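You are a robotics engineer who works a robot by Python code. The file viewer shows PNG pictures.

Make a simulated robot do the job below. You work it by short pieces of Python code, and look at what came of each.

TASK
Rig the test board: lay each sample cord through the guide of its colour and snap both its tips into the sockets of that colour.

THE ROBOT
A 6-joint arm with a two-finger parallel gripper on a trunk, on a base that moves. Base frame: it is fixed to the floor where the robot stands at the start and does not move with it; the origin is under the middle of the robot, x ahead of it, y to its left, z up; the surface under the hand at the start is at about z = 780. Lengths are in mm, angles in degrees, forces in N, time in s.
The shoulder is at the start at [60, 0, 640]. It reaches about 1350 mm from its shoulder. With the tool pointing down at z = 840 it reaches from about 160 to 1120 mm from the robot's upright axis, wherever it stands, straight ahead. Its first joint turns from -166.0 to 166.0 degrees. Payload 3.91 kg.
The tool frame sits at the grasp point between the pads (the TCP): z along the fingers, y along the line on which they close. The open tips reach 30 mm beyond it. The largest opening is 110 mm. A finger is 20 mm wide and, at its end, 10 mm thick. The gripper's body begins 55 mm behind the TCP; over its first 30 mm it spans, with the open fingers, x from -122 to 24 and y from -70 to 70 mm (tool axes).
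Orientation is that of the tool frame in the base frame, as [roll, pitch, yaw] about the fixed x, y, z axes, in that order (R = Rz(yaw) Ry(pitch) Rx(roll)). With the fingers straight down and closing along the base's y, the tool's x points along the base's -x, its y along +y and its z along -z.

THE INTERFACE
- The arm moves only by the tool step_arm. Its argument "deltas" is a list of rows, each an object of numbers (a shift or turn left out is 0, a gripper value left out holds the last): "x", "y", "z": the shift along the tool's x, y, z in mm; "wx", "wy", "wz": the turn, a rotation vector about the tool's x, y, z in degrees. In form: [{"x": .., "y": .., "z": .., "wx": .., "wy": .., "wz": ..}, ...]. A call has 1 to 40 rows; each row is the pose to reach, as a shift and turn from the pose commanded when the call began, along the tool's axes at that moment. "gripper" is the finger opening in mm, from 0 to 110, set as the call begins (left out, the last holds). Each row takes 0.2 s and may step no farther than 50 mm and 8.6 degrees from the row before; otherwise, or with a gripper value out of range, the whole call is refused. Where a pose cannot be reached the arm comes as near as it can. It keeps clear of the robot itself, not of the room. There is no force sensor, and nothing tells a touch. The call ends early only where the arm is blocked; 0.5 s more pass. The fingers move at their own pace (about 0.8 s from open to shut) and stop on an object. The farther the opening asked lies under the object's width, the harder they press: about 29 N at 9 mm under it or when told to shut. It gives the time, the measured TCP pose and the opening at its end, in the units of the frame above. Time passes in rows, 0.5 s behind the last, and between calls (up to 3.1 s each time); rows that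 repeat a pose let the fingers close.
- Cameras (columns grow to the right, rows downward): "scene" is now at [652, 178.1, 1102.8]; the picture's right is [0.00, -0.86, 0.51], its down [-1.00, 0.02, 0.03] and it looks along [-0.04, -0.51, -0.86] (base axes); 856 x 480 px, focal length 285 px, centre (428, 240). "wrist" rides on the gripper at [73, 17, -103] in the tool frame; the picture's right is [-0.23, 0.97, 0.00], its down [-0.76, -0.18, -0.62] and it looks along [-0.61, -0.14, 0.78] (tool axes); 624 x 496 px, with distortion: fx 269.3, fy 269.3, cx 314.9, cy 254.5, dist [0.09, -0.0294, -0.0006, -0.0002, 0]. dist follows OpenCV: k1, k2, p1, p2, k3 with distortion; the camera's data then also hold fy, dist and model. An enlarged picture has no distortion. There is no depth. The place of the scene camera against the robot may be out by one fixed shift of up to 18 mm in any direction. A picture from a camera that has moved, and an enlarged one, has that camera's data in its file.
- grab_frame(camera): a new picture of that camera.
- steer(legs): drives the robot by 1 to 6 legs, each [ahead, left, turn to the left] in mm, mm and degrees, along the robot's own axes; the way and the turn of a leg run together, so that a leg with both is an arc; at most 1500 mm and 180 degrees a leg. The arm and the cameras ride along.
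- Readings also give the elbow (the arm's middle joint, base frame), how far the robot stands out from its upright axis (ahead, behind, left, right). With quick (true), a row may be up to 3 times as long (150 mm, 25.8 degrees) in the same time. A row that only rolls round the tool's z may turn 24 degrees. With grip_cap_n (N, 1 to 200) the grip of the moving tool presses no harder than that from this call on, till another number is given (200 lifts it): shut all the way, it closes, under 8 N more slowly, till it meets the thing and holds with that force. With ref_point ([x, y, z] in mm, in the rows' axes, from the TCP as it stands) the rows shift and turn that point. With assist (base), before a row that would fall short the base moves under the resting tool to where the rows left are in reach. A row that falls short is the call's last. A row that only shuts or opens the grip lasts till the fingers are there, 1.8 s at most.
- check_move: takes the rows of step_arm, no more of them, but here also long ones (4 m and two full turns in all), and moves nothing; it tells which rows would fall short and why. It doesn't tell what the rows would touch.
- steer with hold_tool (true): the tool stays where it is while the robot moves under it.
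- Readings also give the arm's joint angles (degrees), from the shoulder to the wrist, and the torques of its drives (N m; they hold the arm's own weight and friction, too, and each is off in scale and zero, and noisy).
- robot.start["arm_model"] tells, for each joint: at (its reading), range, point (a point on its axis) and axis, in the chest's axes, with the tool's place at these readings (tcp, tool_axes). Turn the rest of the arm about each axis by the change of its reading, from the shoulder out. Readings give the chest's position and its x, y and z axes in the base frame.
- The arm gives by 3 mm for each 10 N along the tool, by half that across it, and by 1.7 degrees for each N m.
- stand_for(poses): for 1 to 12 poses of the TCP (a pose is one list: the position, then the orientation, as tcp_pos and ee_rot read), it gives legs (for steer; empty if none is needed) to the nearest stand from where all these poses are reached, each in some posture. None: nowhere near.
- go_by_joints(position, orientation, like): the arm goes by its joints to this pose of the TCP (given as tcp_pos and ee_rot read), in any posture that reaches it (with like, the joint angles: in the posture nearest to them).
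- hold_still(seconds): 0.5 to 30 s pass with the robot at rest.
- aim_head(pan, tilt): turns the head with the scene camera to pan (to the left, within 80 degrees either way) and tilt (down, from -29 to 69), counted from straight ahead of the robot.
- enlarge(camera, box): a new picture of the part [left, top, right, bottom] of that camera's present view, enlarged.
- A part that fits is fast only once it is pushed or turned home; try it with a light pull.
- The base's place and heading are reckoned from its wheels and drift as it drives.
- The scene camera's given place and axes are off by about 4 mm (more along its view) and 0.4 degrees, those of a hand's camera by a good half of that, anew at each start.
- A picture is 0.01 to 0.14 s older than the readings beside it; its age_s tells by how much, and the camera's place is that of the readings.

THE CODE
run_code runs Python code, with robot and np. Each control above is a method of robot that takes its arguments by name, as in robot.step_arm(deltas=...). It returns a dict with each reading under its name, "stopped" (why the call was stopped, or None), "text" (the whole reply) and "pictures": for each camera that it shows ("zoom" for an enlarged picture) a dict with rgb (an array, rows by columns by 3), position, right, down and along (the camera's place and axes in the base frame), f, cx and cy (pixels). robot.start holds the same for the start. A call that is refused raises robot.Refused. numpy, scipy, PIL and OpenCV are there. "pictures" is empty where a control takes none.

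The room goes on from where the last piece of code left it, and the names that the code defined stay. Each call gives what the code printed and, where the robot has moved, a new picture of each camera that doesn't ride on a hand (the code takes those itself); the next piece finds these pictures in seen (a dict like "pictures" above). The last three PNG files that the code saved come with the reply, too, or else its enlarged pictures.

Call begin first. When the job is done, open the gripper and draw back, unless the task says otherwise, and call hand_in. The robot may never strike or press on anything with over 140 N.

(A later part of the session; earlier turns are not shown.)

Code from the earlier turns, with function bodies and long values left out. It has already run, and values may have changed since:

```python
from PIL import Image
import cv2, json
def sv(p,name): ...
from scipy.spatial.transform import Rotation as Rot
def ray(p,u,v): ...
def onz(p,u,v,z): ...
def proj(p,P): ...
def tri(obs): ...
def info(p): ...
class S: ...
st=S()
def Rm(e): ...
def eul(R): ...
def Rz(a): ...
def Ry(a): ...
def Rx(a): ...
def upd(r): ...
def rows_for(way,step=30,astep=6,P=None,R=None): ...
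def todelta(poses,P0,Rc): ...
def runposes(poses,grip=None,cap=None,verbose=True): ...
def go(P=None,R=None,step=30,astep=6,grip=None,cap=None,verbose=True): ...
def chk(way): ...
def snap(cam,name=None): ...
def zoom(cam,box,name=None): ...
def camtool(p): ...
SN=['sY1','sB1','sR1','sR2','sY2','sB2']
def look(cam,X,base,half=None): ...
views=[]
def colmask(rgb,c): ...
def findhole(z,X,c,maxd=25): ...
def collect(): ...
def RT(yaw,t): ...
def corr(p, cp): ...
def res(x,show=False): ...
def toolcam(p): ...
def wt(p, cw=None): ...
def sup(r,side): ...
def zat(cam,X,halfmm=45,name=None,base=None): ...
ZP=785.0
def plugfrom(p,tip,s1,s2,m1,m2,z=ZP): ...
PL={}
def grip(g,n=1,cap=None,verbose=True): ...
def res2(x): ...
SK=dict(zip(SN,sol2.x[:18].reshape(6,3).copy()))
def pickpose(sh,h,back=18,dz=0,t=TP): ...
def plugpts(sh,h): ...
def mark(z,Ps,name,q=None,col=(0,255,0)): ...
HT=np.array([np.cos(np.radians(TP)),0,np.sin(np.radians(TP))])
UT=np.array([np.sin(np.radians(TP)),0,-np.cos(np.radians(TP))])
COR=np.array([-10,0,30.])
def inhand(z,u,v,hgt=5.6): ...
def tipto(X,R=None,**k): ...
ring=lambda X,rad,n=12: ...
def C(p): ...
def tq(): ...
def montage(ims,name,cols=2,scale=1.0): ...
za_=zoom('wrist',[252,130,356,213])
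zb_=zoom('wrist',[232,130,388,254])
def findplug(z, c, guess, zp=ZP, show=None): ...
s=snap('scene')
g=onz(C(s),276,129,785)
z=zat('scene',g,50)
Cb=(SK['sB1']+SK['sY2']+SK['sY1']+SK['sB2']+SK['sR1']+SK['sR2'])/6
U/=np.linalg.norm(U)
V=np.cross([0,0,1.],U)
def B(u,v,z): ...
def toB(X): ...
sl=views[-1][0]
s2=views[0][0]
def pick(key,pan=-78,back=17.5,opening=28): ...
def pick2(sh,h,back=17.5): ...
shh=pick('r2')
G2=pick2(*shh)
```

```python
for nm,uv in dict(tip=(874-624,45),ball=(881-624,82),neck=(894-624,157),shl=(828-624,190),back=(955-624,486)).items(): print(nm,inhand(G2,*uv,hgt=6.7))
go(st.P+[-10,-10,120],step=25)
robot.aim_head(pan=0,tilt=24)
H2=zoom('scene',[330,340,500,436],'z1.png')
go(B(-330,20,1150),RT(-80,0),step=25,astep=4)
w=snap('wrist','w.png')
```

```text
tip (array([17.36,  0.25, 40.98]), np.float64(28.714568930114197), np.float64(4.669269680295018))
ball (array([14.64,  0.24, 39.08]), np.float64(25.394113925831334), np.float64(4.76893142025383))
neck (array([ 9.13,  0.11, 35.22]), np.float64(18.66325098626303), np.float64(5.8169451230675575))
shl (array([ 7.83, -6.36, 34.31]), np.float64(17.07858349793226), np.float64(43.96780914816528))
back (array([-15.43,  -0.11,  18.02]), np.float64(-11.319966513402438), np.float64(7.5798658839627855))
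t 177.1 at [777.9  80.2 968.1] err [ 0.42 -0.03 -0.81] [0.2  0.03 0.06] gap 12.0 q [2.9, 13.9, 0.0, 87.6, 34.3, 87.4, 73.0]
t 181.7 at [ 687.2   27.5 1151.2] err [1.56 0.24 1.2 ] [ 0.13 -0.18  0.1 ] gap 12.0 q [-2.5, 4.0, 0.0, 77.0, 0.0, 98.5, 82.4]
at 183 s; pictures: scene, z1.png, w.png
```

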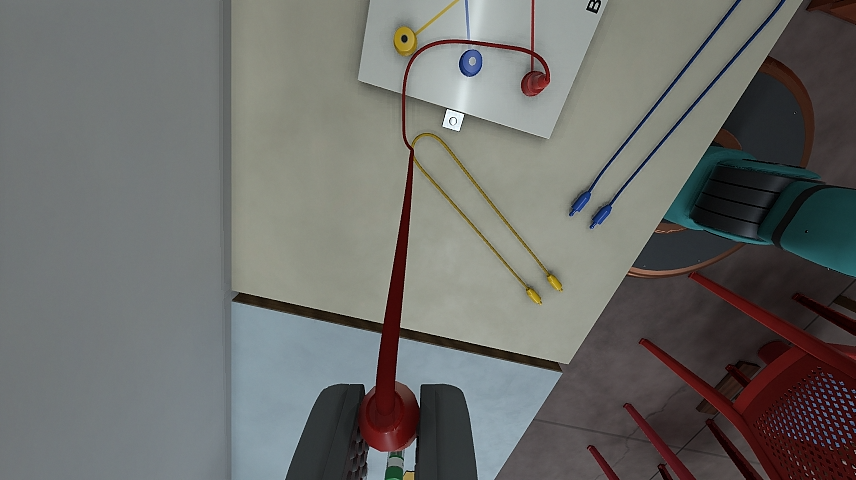

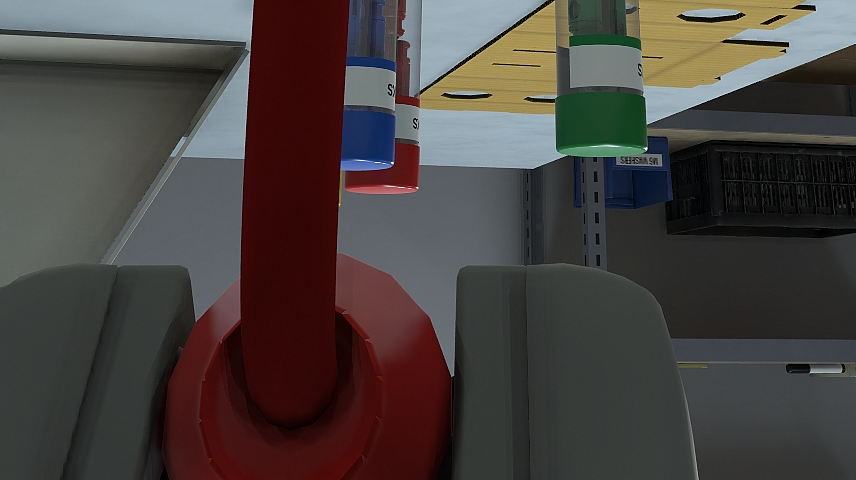

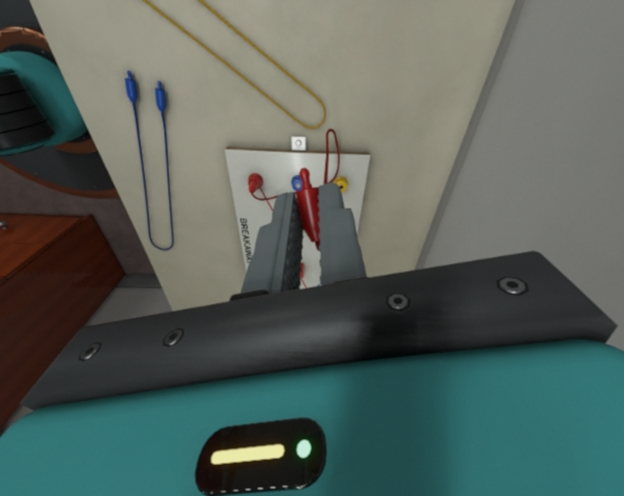

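```python
print(st.last['head pan, tilt'])
way=[(B(-220,-50,1300),RT(-80,0)),(B(-190,-100,1330),RT(0,0)),(B(-120,-60,1340),RT(90,0))]
print(chk(way))
go(*way[0],step=20)
s=snap('scene','s1.png')
go(*way[1],step=15,astep=4)
s=snap('scene','s2.png')
go(*way[2],step=15,astep=4)
robot.hold_still(seconds=1.0)
```

```text
[0.1, 23.9]
would fall short: row 2, 3 (row 2: joint 5 at its end (1 is at the shoulder); short by 50.0 mm and 60.0 degrees; no clear posture reaches the last pose from here; it does with the tool turned by [0.0, -15.0, 0.0] degrees about the base axes; with assist the robot looks for a place from which the rows are in reach)
t 185.9 at [ 606.   -76.8 1298.6] err [ 0.35 -1.1  -1.4 ] [0.08 0.12 0.2 ] gap 12.0 q [8.0, 2.6, 0.0, 61.9, 0.0, 115.5, 71.9]
!!! STOPPED/OFF time: 189.2
tcp_pos: [591.9, -80.5, 1305.7]
ee_rot: [179.5, 0.3, 120.0]
finger_gap: 12.0
joint angles: [8.8, 1.4, 0.0, 62.7, 0.1, 115.3, 51.1]
joint torques: [-0.5, -22.52, -1.11, -18.64, 0.2, -0.07, 0.18]
elbow: [120.5, -8.0, 1232.7]
out of reach, approached as far as the arm can: row 6 (row 6: joint 5 at its end (1 is at the shoulder); short by 5.0 mm and 4.0 degrees)
joints allow a turn about the tool's z of: [80.0, -180.0]
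robot x, y, heading: [-1.6, 1.6, -0.0]
stands out: [678.0, 305.0, 305.0, 305.0]
chest position: [62.2, -0.9, 638.7]
chest axes: [[1.0, 0.0, -0.0028], [0.0, 1.0, 0.0003], [0.0028, -0.0003, 1.0]]
head pan, tilt: [0.1, 23.9]
[ 38.84  20.39 -24.3 ] [  0.3   -0.53 -60.  ]
Traceback (most recent call last):
  File "code32", line 7, in <module>
    go(*way[1],step=15,astep=4)
    ~~^^^^^^^^^^^^^^^^^^^^^^^^^
  File "code6", line 52, in go
    return runposes(rows_for([(P,R)],step,astep),grip,cap,verbose)
  File "code6", line 47, in runposes
    raise RuntimeError('stopped')
RuntimeError: stopped
at 189 s; pictures: scene, s1.png
```

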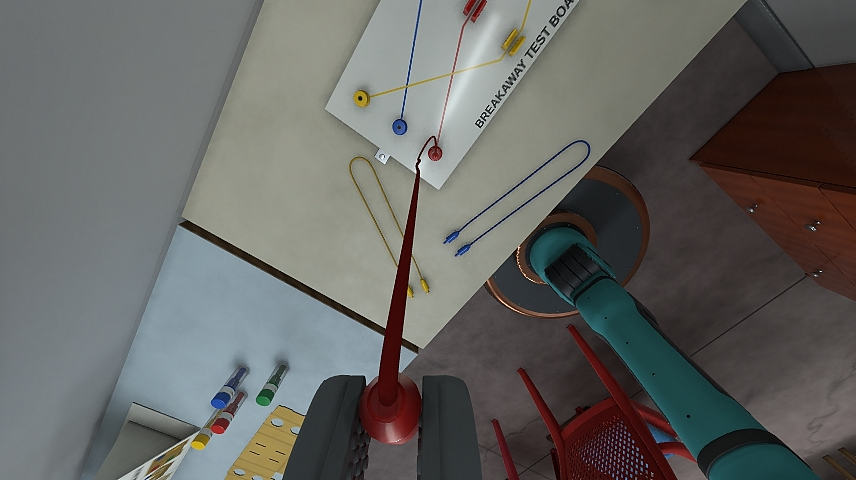

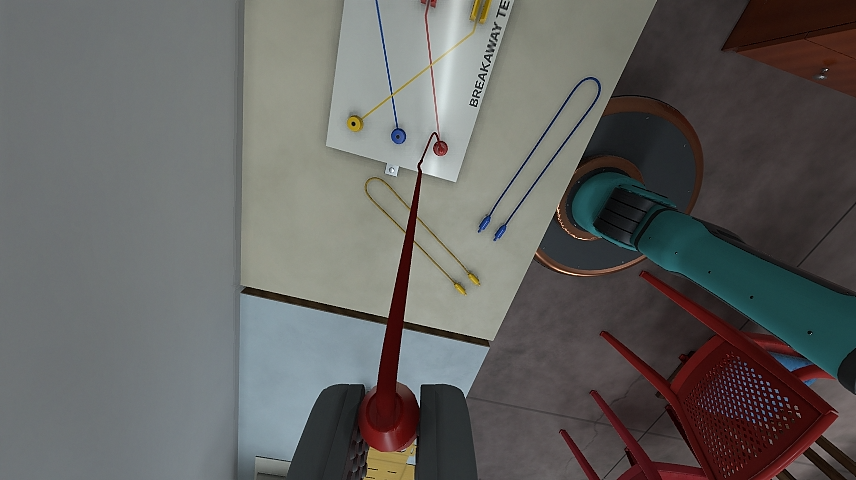

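```python
st.P=st.Pm.copy(); st.R=st.Rm.copy()
errs=[]
_run0=runposes
def runposes(poses,grip=None,cap=None,verbose=True):
    if len(poses)>2:
        sub=poses[::max(1,len(poses)//30)]+[poses[-1]]
        sub=[p for p in sub if np.degrees(Rot.from_matrix(st.R.T@p[1]).magnitude())<175]
        t=robot.check_move(deltas=todelta(sub[:40],st.P,st.R))['text']
        if 'every row is in reach' not in t: raise RuntimeError('check: '+t)
    r=_run0(poses,grip,cap,verbose)
    errs.append(np.r_[st.Pm-st.P,np.degrees(Rot.from_matrix(st.Rm@st.R.T).as_rotvec())])
    return r
def resync(n):
    e=np.mean(errs[-n:],0); print('mean err',e); st.P=st.P+e[:3]; st.R=Rot.from_rotvec(np.radians(e[3:])).as_matrix()@st.R; errs.clear()
way=[(B(-200,-80,1295),RT(-45,-10)),(B(-170,-90,1300),RT(0,-25)),(B(-120,-70,1290),RT(45,-40)),(B(-60,-25,1280),RT(90,-55))]
print(chk(way))
for i,wp in enumerate(way):
    go(*wp,step=15,astep=4)
    if i in(1,2): snap('scene','s%d.png'%i)
robot.hold_still(seconds=1.0)
```

```text
would fall short: row 4 (row 4: joint 5 at its end (1 is at the shoulder); short by 30.0 mm and 19.0 degrees; no clear posture reaches the last pose from here; it does with the base 0.0 mm ahead and -200.0 to the left; it does with the tool turned by [0.0, -9.0, -12.0] degrees about the base axes; with assist the robot looks for a place from which the rows are in reach)
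t 190.8 at [ 573.5  -94.3 1293.9] err [-0.41 -1.49 -1.1 ] [-0.07  0.07  0.18] gap 12.0 q [8.0, -3.6, 0.0, 69.6, -6.3, 105.8, 34.7]
t 194.0 at [ 561.  -124.6 1299.5] err [-0.15 -2.86 -0.5 ] [-0.27  0.2  -0.13] gap 12.0 q [16.6, -9.9, 0.0, 77.0, 6.7, 88.7, -15.2]
t 197.2 at [ 576.2 -175.3 1289.8] err [-0.18 -1.91 -0.2 ] [ 0.   0.  -0.1] gap 12.0 q [32.6, -5.2, 0.0, 77.0, 39.2, 96.1, -69.1]
Traceback (most recent call last):
  File "code33", line 19, in <module>
    go(*wp,step=15,astep=4)
    ~~^^^^^^^^^^^^^^^^^^^^^
  File "code6", line 52, in go
    return runposes(rows_for([(P,R)],step,astep),grip,cap,verbose)
  File "code33", line 10, in runposes
    if 'every row is in reach' not in t: raise RuntimeError('check: '+t)
                                         ^^^^^^^^^^^^^^^^^^^^^^^^^^^^^^^
RuntimeError: check: would fall short: row 8, 9, 10, 11, 12, 13 (row 8: joint 5 at its end (1 is at the shoulder); short by 4.0 mm and 2.0 degrees; no clear posture reaches the last pose from here; it does with the base 0.0 mm ahead and -200.0 to the left; it does with the tool turned by [0.0, -9.0, -12.0] degrees about the base axes; with assist the robot looks for a place from which the rows are in reach)
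at 197 s; pictures: scene, s1.png, s2.png
```

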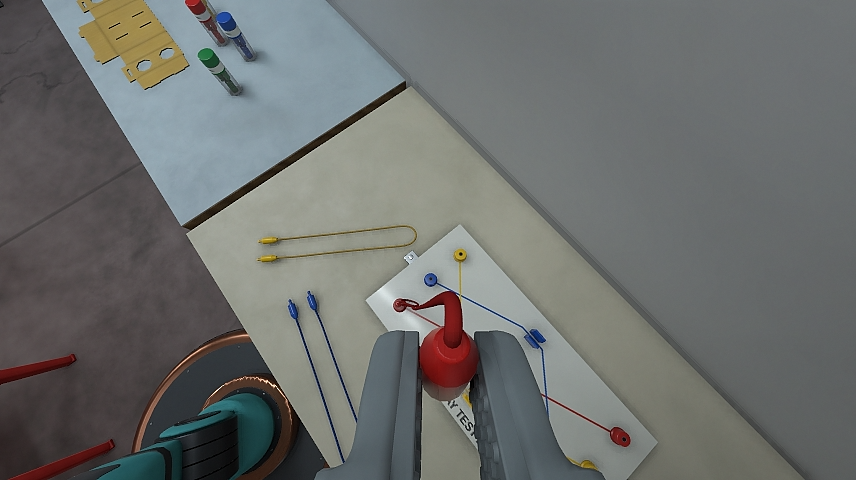

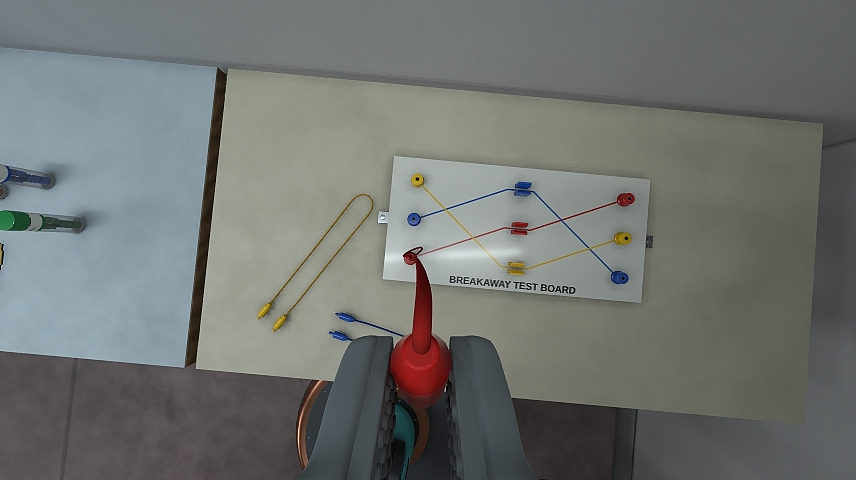

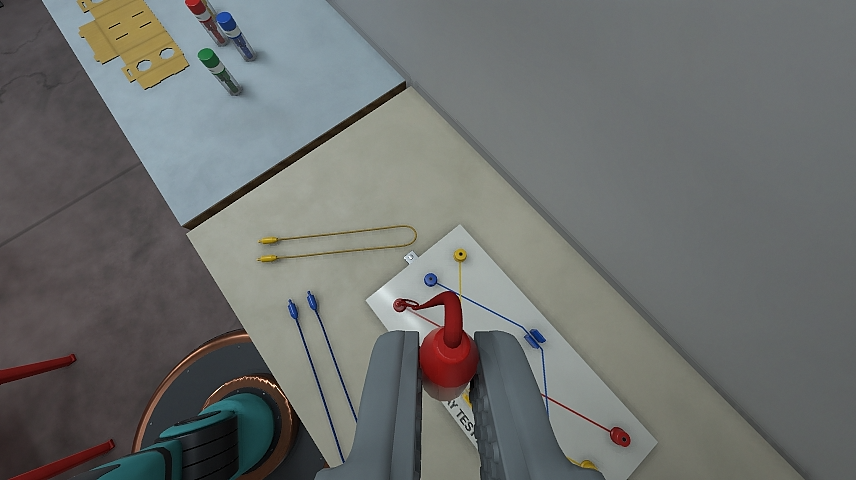

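```python
resync(3)
TIP=COR+28.6*HT+6.8*UT; BACK=TIP-39.3*HT
def backpose(X,R): return (np.array(X)-R@BACK,R)
def online(s1,g,d,z,off=0):
    e=g-s1; e[2]=0; e/=np.linalg.norm(e); n=np.cross([0,0,1.],e); X=s1+d*e+off*n; X[2]=z; return X
GR,GB,GY=B(0,0,792),B(0,75,792),B(0,-75,792)
way=[backpose(online(SK['sR1'],GR,250,1235),RT(60,-50)),backpose(online(SK['sR1'],GR,340,1160),RT(72,-55)),backpose(online(SK['sR1'],GR,405,1085),RT(80,-55))]
print(chk(way))
robot.aim_head(pan=0,tilt=15)
for i,wp in enumerate(way):
    go(*wp,step=12,astep=3)
    robot.hold_still(seconds=0.8)
    if i<2: snap('scene','s%d.png'%i)
```

```text
mean err [-0.24 -2.09 -0.6  -0.11  0.09 -0.01]
would fall short: row 2, 3 (row 2: joint 5 at its end (1 is at the shoulder); short by 27.0 mm and 3.0 degrees; no clear posture reaches the last pose from here; it does with the base 0.0 mm ahead and -200.0 to the left; it does with the tool turned by [-1.0, -8.0, -12.0] degrees about the base axes; with assist the robot looks for a place from which the rows are in reach)
t 202.9 at [ 633.4 -355.7 1235.3] err [ 1.   -1.27 -0.07] [0.3  0.12 0.21] gap 12.0 q [44.9, 11.9, 0.0, 66.1, 51.8, 109.1, -90.1]
Traceback (most recent call last):
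  File "code34", line 12, in <module>
    go(*wp,step=12,astep=3)
    ~~^^^^^^^^^^^^^^^^^^^^^
  File "code6", line 52, in go
    return runposes(rows_for([(P,R)],step,astep),grip,cap,verbose)
  File "code33", line 10, in runposes
    if 'every row is in reach' not in t: raise RuntimeError('check: '+t)
                                         ^^^^^^^^^^^^^^^^^^^^^^^^^^^^^^^
RuntimeError: check: would fall short: row 10, 11, 12 (row 10: joint 5 at its end (1 is at the shoulder); short by 11.0 mm and 2.0 degrees; no clear posture reaches the last pose from here; it does with the base -71.0 mm ahead and -71.0 to the left; it does with the tool turned by [-3.0, -8.0, -12.0] degrees about the base axes; with assist the robot looks for a place from which the rows are in reach)
at 204 s; pictures: scene, s0.png
```

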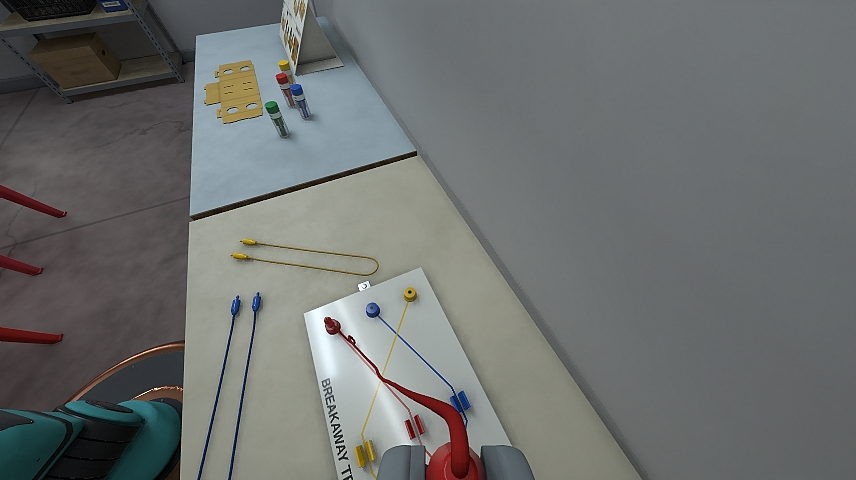

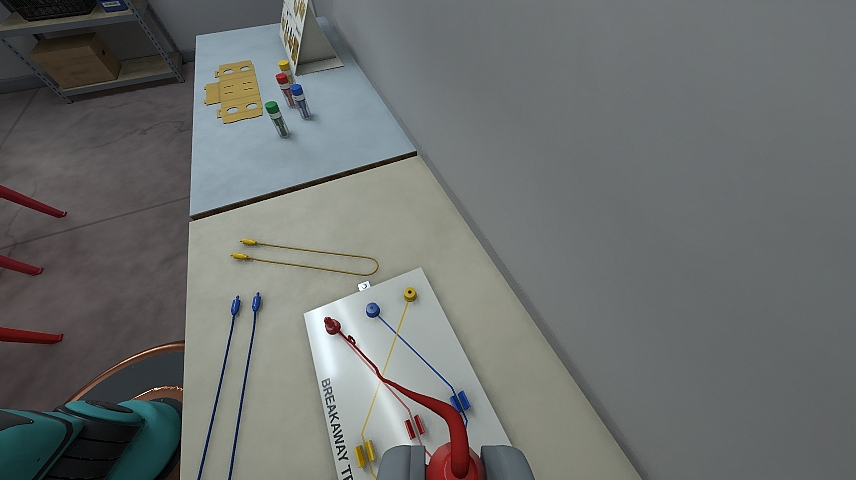

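```python
z=zoom('scene',[290,300,432,380],'z1.png')
w=snap('wrist','w.png')
z=zat('wrist',B(-170,-60,830),90,'z2.png',base=w)
```

```text
at 204 s; pictures: z1.png, w.png, z2.png
```

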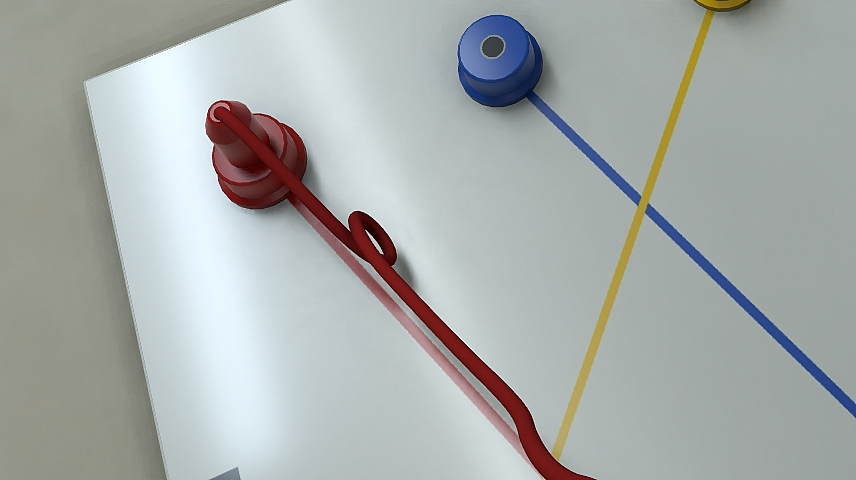

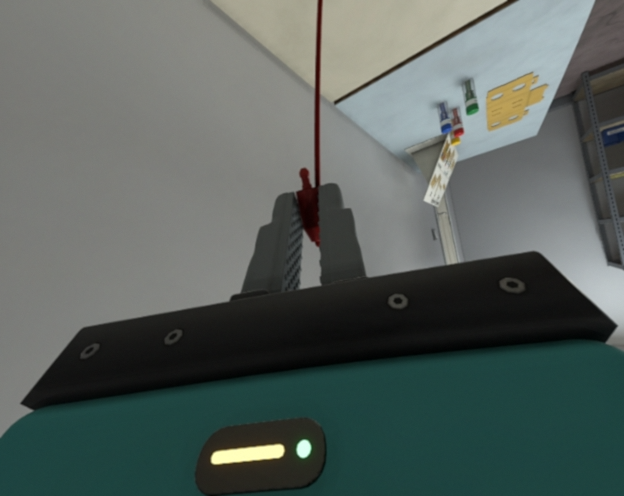

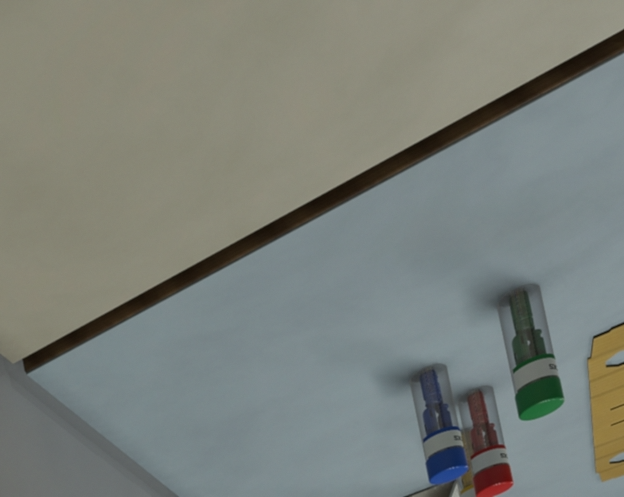

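```python
top1=SK['sR1']+[0,0,28]
def dist1(): return np.linalg.norm(st.P+st.R@BACK-top1)
ims=[]
for d,zz in((275,1245),(300,1250)):
    go(*backpose(online(SK['sR1'],GR,d,zz),RT(55,-42)),step=8,astep=3)
    robot.hold_still(seconds=1.0); print(dist1())
    ims.append(zat('scene',B(-150,-55,840),110))
montage(ims,'m.png',cols=1)
```

```text
t 205.0 at [ 638.5 -377.7 1248.9] err [ 1.16 -0.47  0.25] [ 0.21 -0.05 -0.03] gap 12.0 q [44.5, 13.5, 0.0, 60.1, 44.2, 108.4, -85.8]
491.4251973617067
t 209.2 at [ 644.5 -401.1 1254.1] err [0.64 0.27 0.45] [0.25 0.01 0.03] gap 12.0 q [45.5, 16.3, 0.0, 55.7, 44.7, 110.2, -85.3]
509.8739887568252
at 210 s; pictures: scene, m.png
```

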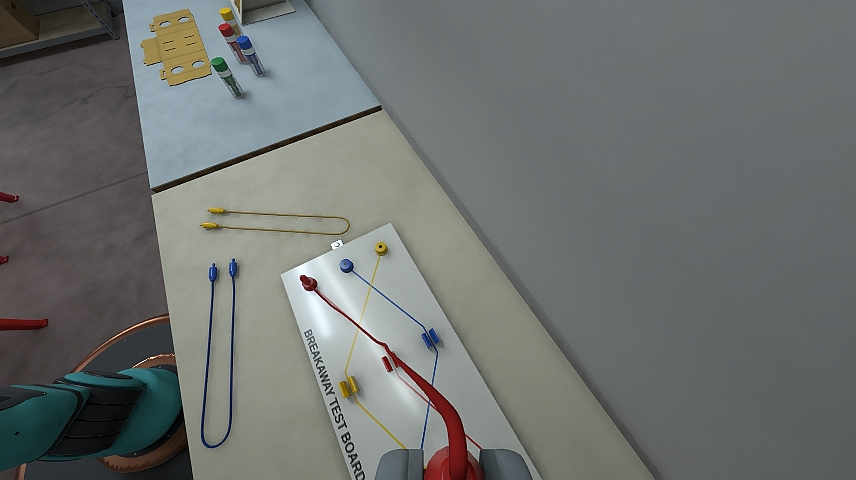

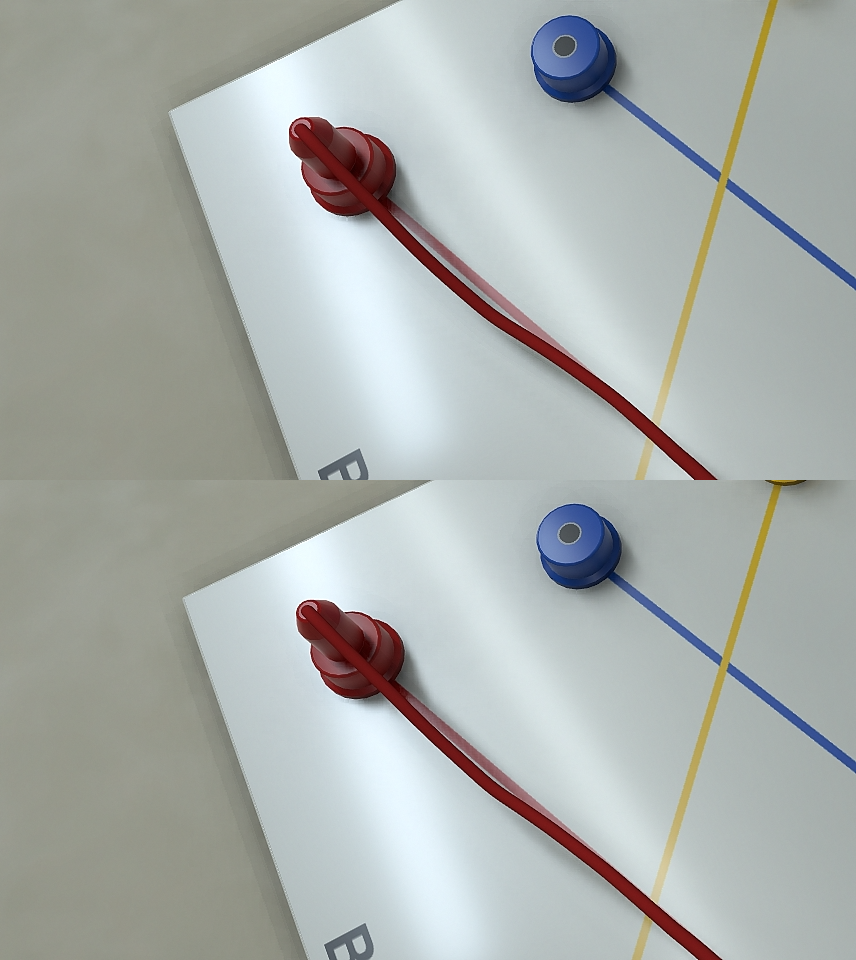

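```python
ims=[]
for d,zz,R in((390,1160,RT(58,-44)),(450,1070,RT(62,-46)),(475,1000,RT(66,-50))):
    go(*backpose(online(SK['sR1'],GR,d,zz),R),step=10,astep=3)
    robot.hold_still(seconds=1.0); print(dist1())
    ims.append(zat('scene',B(-20,-5,805),110))
montage(ims,'m.png',cols=2,scale=0.8)
w=snap('wrist','w.png')
```

```text
t 213.3 at [ 669.8 -489.1 1164. ] err [ 1.51 -0.08  1.17] [ 0.25 -0.16  0.2 ] gap 12.0 q [48.9, 23.2, 0.0, 56.0, 45.1, 109.4, -94.8]
505.92668228938584
t 217.4 at [ 687.4 -547.4 1072.6] err [2.08 0.43 0.59] [ 0.23 -0.2  -0.07] gap 12.0 q [50.7, 29.1, 0.0, 57.0, 44.8, 108.7, -103.5]
506.4110299883831
t 220.6 at [ 694.  -571.1 1000.6] err [0.72 1.66 0.23] [ 0.15 -0.41  0.12] gap 12.0 q [51.5, 32.9, 0.0, 59.3, 46.3, 109.0, -110.7]
501.9546732232465
at 222 s; pictures: scene, m.png, w.png
```

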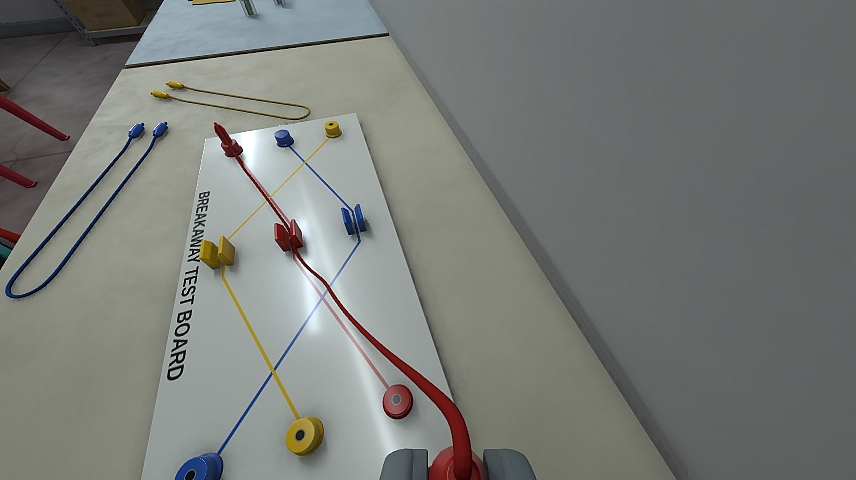

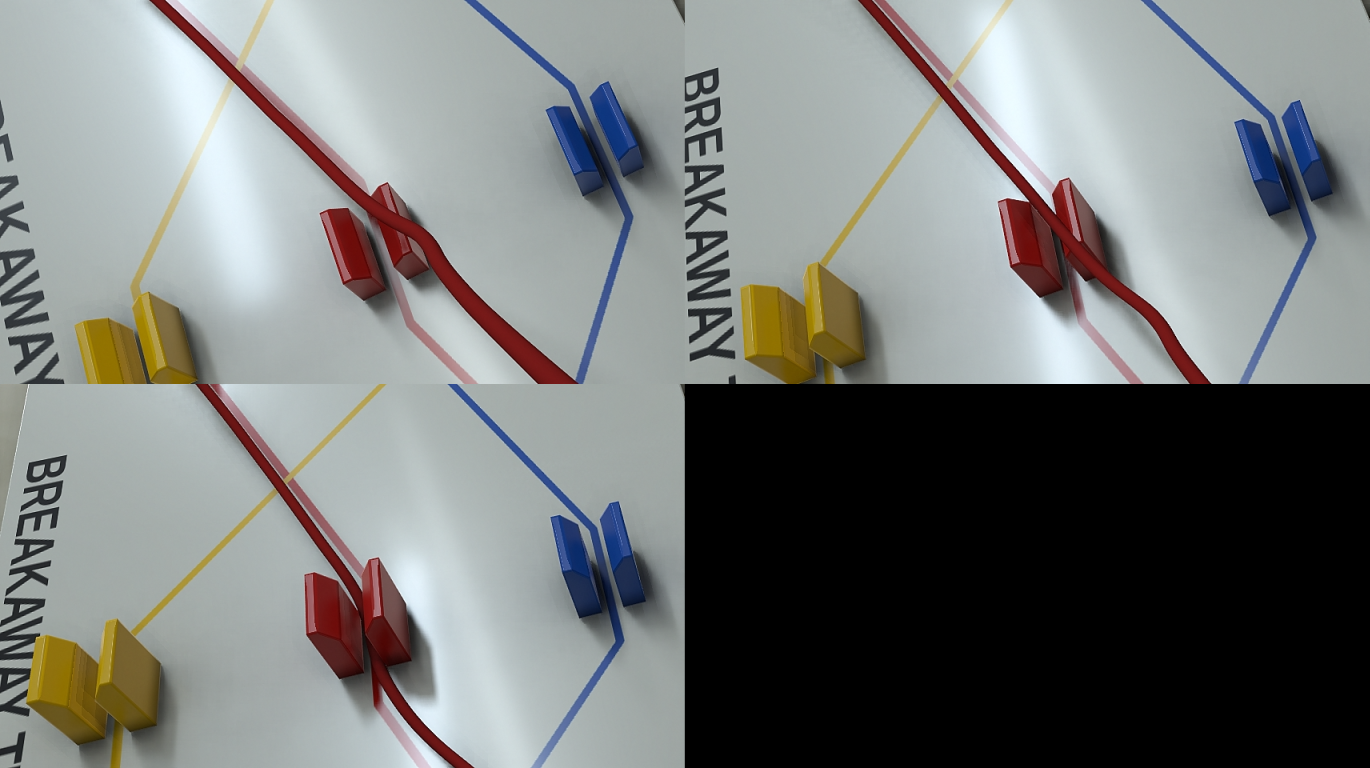

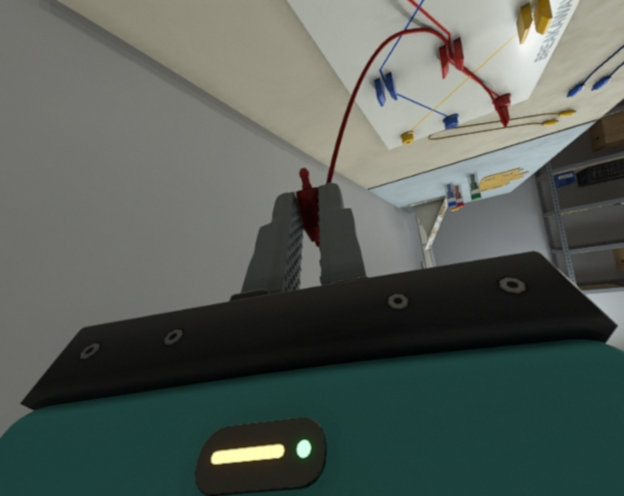

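```python
resync(5)
RI=RT(68,-55)
go(*backpose(online(SK['sR1'],GR,470,930,off=10),RI),step=10,astep=3)
tipto(SK['sR2']+[0,0,30],RI,step=10)
robot.aim_head(pan=0,tilt=24)
def hover(n,dz=8,corr=(0,0,0)):
    tipto(SK[n]+corr+np.array([0,0,dz]),step=8); print(tq())
    z=zoom('wrist',[252,130,356,213]); q=wt(z)
    im=z['rgb'].copy()
    for P,col in [(TIP,(0,255,0)),(TIP+dz*HT,(0,255,255)),(TIP-11.2*HT,(0,255,0))]:
        uv=proj(q,P)[0]; cv2.circle(im,(int(round(uv[0])),int(round(uv[1]))),3,col,1)
    Image.fromarray(im).save('z1.png')
    zs=zat('scene',SK[n]+[0,0,10],35); tipW=st.P+st.R@TIP
    mark(zs,ring(SK[n],11)+ring(tipW+[0,0,31.3],6.4)+[tipW+[0,0,39.3]],'z2.png')
    return z,zs
hz,hs=hover('sR2')
```

```text
mean err [ 1.22  0.36  0.54  0.22 -0.16  0.05]
t 224.0 at [ 703.7 -565.   928.3] err [ 1.29  0.6  -0.02] [-0.21  0.27 -0.05] gap 12.0 q [51.2, 34.4, 0.0, 65.8, 48.1, 106.7, -116.2]
t 226.0 at [ 682.1 -527.8  876.7] err [-0.15  0.3  -0.11] [-0.21  0.27 -0.05] gap 12.0 q [50.7, 30.9, 0.0, 77.1, 46.9, 101.1, -121.8]
t 228.1 at [ 683.9 -526.5  854.6] err [ 1.65  1.6  -0.21] [-0.21  0.27 -0.05] gap 12.0 q [50.7, 31.4, 0.0, 78.6, 46.7, 99.7, -123.2]
[  0.   -50.52  -1.27 -20.59   1.09   0.79   0.14]
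at 228 s; pictures: scene, z1.png, z2.png
```

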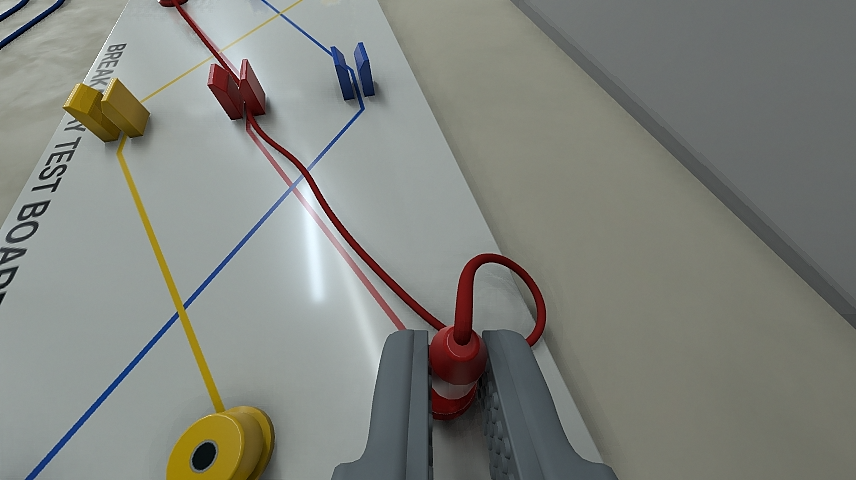

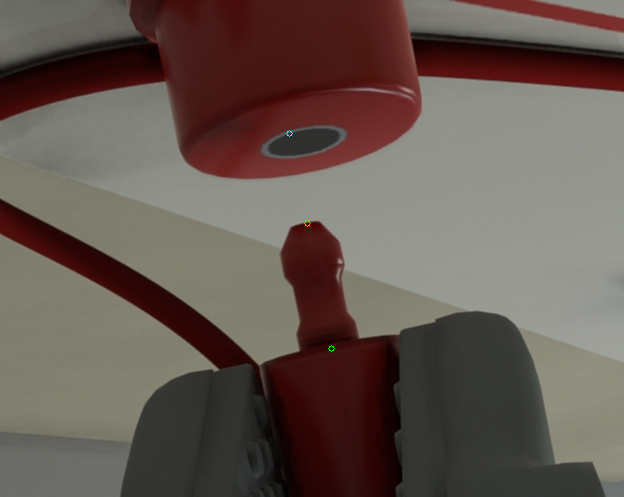

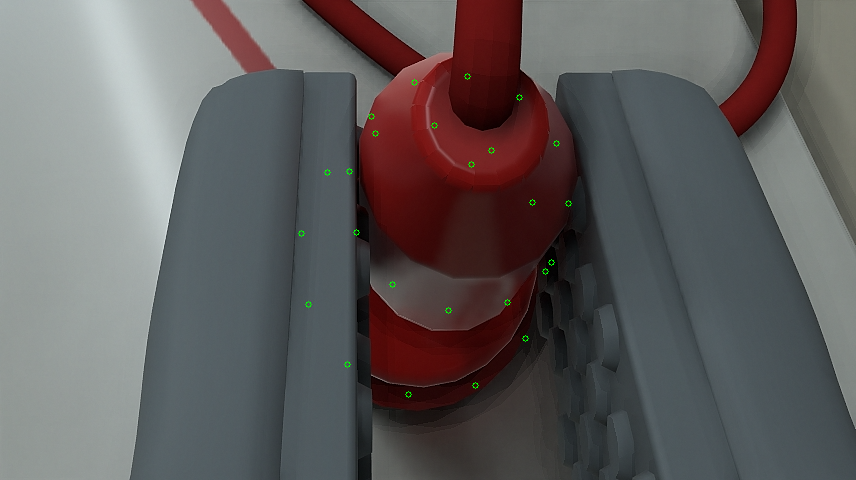

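```python
q=C(hs); tz=(st.P+st.R@TIP)[2]; fw=Rz(68)@np.array([1.,0,0])
print('back',onz(q,483,120,tz+39.3),'cone',onz(q,468,165,tz+31.3),'cone edge',onz(q,470,278,tz+31.3)+6.4*fw,'sh edge',onz(q,453,331,tz+11.2)+6.4*fw,'sock',onz(q,420,385,809.3)+11*fw,SK['sR2'])
cr=-0.8*fw+0.6*st.R[:,1]
ims=[]
for d in (2,-3):
    tipto(SK['sR2']+cr+[0,0,d],step=3); print(d,tq())
    ims.append(zoom('wrist',[252,130,356,213]))
montage(ims,'m.png')
```

```text
back [ 692.58 -504.58  856.49] cone [ 692.1  -505.44  848.49] cone edge [ 692.07 -504.93  848.49] sh edge [ 691.8  -506.99  828.39] sock [ 690.85 -505.38  809.3 ] [ 691.06 -506.31  809.19]
t 229.0 at [ 682.4 -528.9  848.9] err [ 1.01 -0.28  0.09] [-0.23  0.22 -0.14] gap 12.0 q [50.7, 31.6, 0.0, 78.9, 46.6, 99.4, -123.7]
2 [  0.33 -49.8   -1.54 -20.14   1.16   0.77   0.11]
t 229.6 at [ 682.8 -528.8  846.3] err [ 1.41 -0.18  2.49] [-0.09  0.04 -0.1 ] gap 12.0 q [50.8, 31.7, 0.0, 79.0, 46.7, 99.3, -123.9]
-3 [  0.67 -45.43  -1.4  -18.55   0.21   0.28   0.22]
at 230 s; pictures: scene, m.png
```

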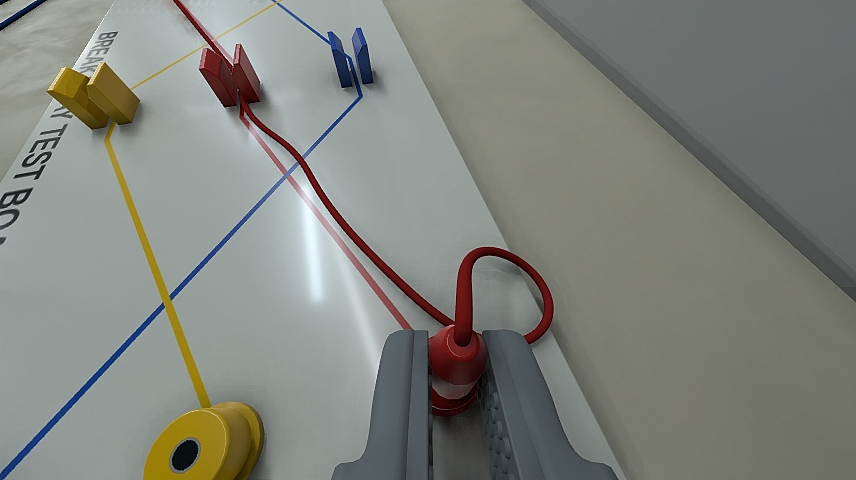

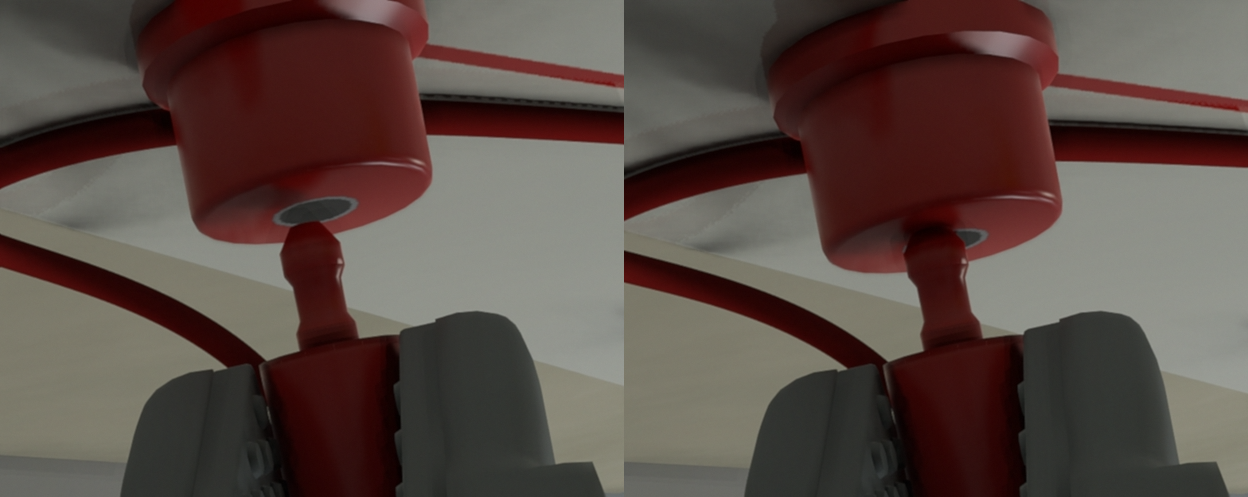

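```python
tipto(SK['sR2']+cr+[0,0,5],step=4)
TIP=inhand(hz,307,224,hgt=9.6)[0]; TIP[1]=0; print(TIP)
RI=RT(68,-58); cr=1.4*RI[:,1]
tipto(SK['sR2']+cr+[0,0,5],RI,step=4)
ims=[]
for d in (1.5,-3):
    tipto(SK['sR2']+cr+[0,0,d],step=3); print(d,tq())
    ims.append(zoom('wrist',[252,130,356,213]))
montage(ims,'m.png')
```

```text
t 230.7 at [ 682.2 -527.9  852.2] err [0.81 0.72 0.39] [-0.14  0.18 -0.14] gap 12.0 q [50.8, 31.5, 0.0, 78.8, 46.6, 99.5, -123.5]
[18.24  0.   38.06]
t 231.4 at [ 682.5 -527.3  849.8] err [ 1.21 -0.56 -0.03] [-0.24 -0.07  0.05] gap 12.0 q [51.1, 31.9, 0.0, 79.3, 49.0, 100.7, -124.2]
t 232.1 at [ 681.9 -526.7  847.4] err [0.61 0.04 1.07] [-0.04 -0.1  -0.07] gap 12.0 q [51.0, 32.0, 0.0, 79.4, 49.0, 100.5, -124.3]
1.5 [ -0.15 -51.27  -1.28 -20.58   1.09   0.68   0.13]
t 232.8 at [ 682.9 -526.6  841.6] err [ 1.61  0.14 -0.23] [-0.19 -0.21 -0.12] gap 12.0 q [51.1, 32.1, 0.0, 79.7, 49.1, 100.2, -124.7]
-3 [  0.29 -48.8   -1.66 -18.08   0.53   1.05   0.18]
at 233 s; pictures: scene, m.png
```

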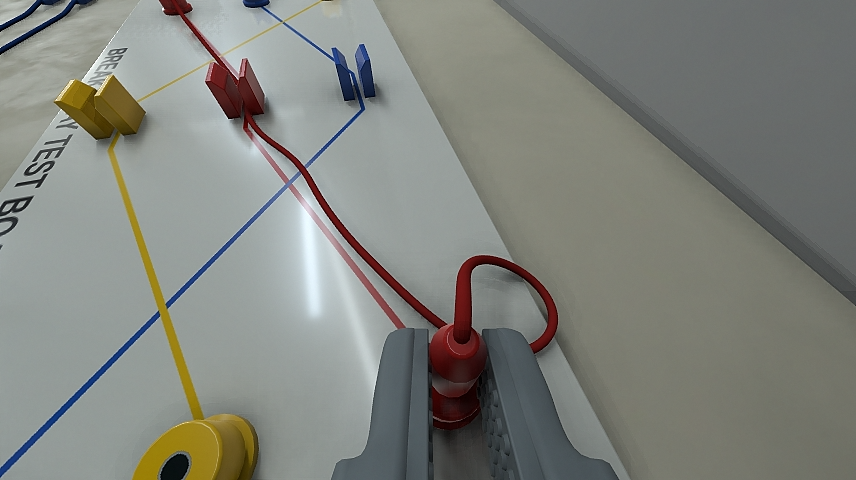

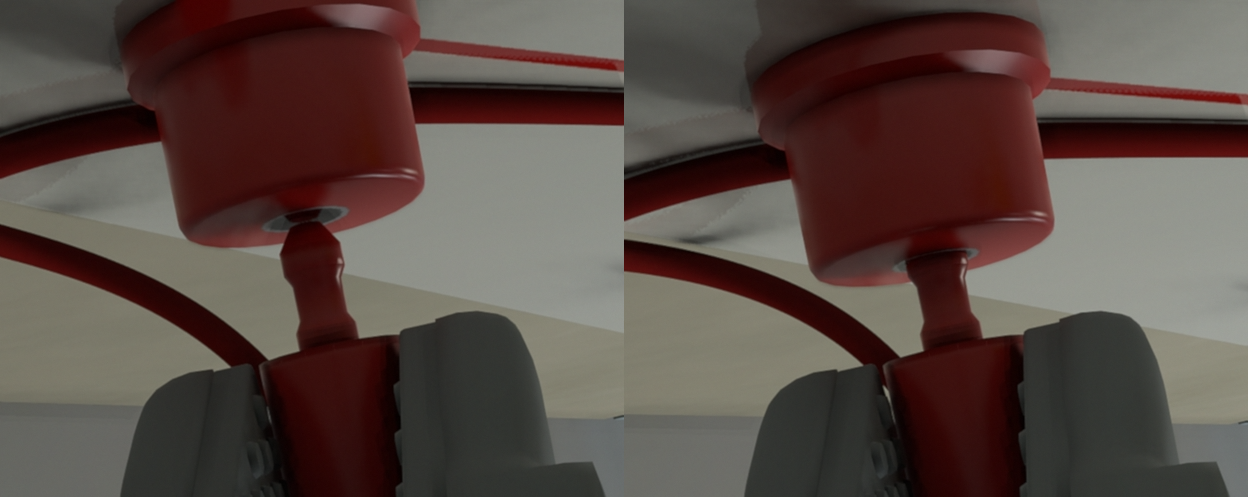

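```python
ims=[]
for d in (-7,-10.5,-13,-15):
    tipto(SK['sR2']+cr+[0,0,d],step=2); print(d,tq())
    ims.append(zoom('wrist',[252,130,356,213]))
montage(ims,'m.png')
```

```text
t 233.5 at [ 682.1 -526.8  840. ] err [ 0.81 -0.06  2.17] [-0.08 -0.2  -0.04] gap 12.0 q [51.1, 32.3, 0.0, 79.8, 49.1, 100.3, -124.9]
-7 [  0.22 -45.38  -1.71 -16.94   0.1    0.29   0.15]
t 234.4 at [ 682.3 -525.9  835.8] err [1.01 0.84 1.47] [ 0.13 -0.22 -0.05] gap 12.0 q [51.1, 32.5, 0.0, 79.9, 49.1, 100.2, -125.0]
-10.5 [ -0.53 -44.81  -1.43 -17.04  -0.03  -0.15   0.1 ]
t 235.0 at [ 681.9 -527.1  835.3] err [ 0.61 -0.36  3.47] [ 0.13 -0.22 -0.05] gap 12.0 q [51.1, 32.5, 0.0, 80.0, 49.1, 100.1, -125.2]
-13 [ -0.43 -42.87  -1.58 -15.38  -0.42   0.03   0.19]
t 235.4 at [ 681.9 -527.2  835.2] err [ 0.61 -0.46  5.37] [ 0.31 -0.3  -0.15] gap 12.0 q [51.1, 32.6, 0.0, 80.0, 49.3, 100.1, -125.1]
-15 [  0.51 -39.68  -1.25 -13.69  -1.16  -0.78  -0.01]
at 235 s; pictures: scene, m.png
```

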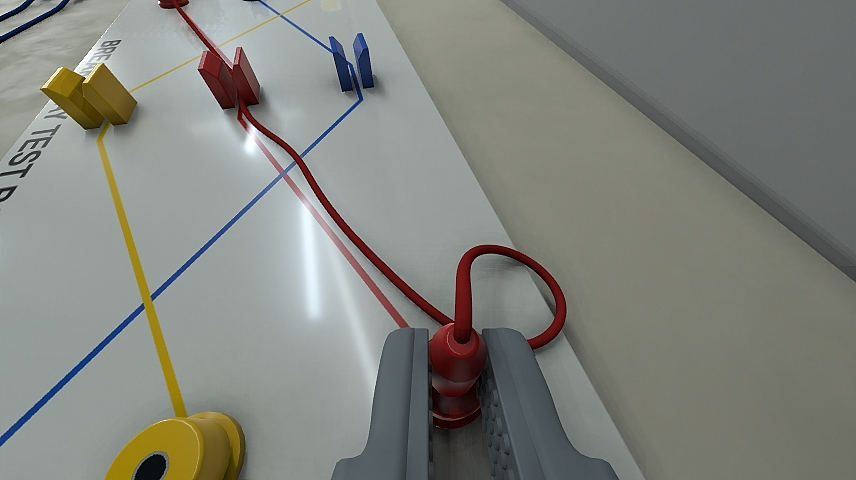

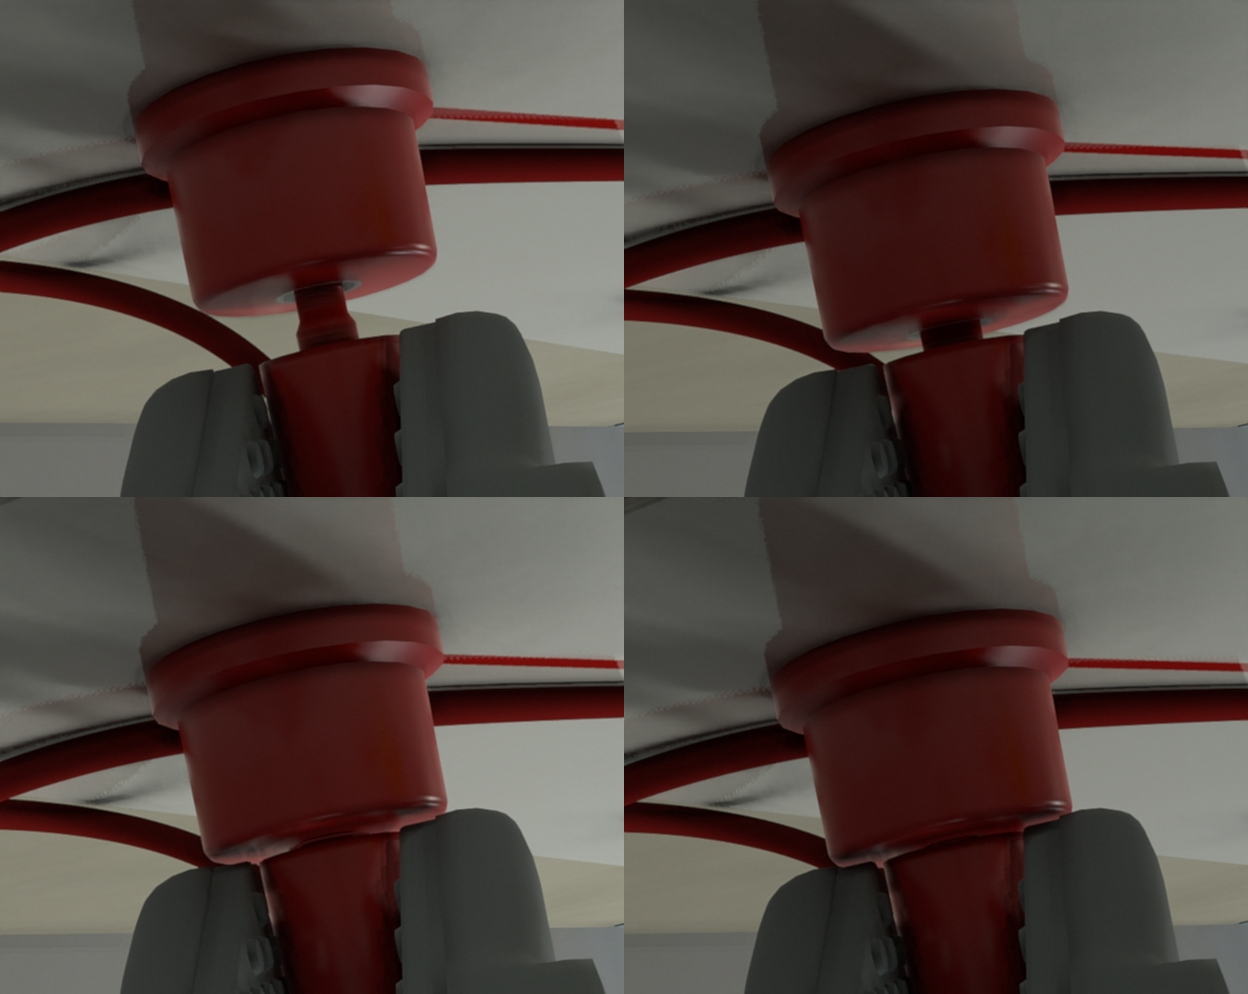

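```python
ims=[]
tipto(SK['sR2']+cr+[0,0,-10.3],step=2); print(tq())
grip(24,2)
tipto(SK['sR2']+cr+[0,0,-6],step=3); print(tq())
ims.append(zoom('wrist',[252,130,356,213]))
grip(0,2); print(tq())
ims.append(zoom('wrist',[252,130,356,213]))
for d in (-8.5,-10.5):
    tipto(SK['sR2']+cr+[0,0,d],step=1.5); print(d,tq())
    ims.append(zoom('wrist',[252,130,356,213]))
montage(ims,'m.png')
```

```text
t 236.2 at [ 682.  -527.1  835.3] err [ 0.71 -0.36  0.77] [ 0.24 -0.21 -0.17] gap 12.0 q [51.1, 32.6, 0.0, 79.9, 49.1, 100.2, -125.1]
[  0.03 -47.89  -1.01 -18.77   0.58  -0.03   0.14]
t 237.0 at [ 682.1 -527.2  833.3] err [ 0.81 -0.46 -1.23] [ 0.09 -0.04 -0.1 ] gap 23.7 q [51.0, 32.5, 0.0, 80.0, 49.0, 100.1, -125.0]
t 238.0 at [ 682.3 -526.2  839.3] err [1.01 0.54 0.47] [ 0.07 -0.09 -0.18] gap 23.7 q [51.1, 32.3, 0.0, 79.9, 49.0, 100.3, -124.8]
[  0.48 -50.59  -1.28 -19.93   1.09   0.93   0.18]
t 238.8 at [ 682.4 -526.3  839.1] err [1.11 0.44 0.27] [ 0.32 -0.01  0.07] gap 11.6 q [51.1, 32.3, 0.0, 79.8, 49.1, 100.4, -124.7]
[ -0.41 -48.76  -1.12 -18.8    0.9    0.76   0.19]
t 239.4 at [ 682.5 -526.5  839. ] err [1.21 0.24 2.67] [ 0.39 -0.1   0.08] gap 11.6 q [51.1, 32.4, 0.0, 79.8, 49.2, 100.5, -124.8]
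-8.5 [  1.55 -45.92  -0.83 -18.08   0.12   0.14   0.05]
t 239.9 at [ 682.5 -526.6  838.8] err [1.21 0.14 4.47] [ 0.46 -0.19 -0.  ] gap 11.6 q [51.1, 32.5, 0.0, 79.8, 49.4, 100.6, -124.8]
-10.5 [  0.37 -41.97  -1.23 -14.79  -0.7   -0.47   0.12]
at 240 s; pictures: scene, m.png
```

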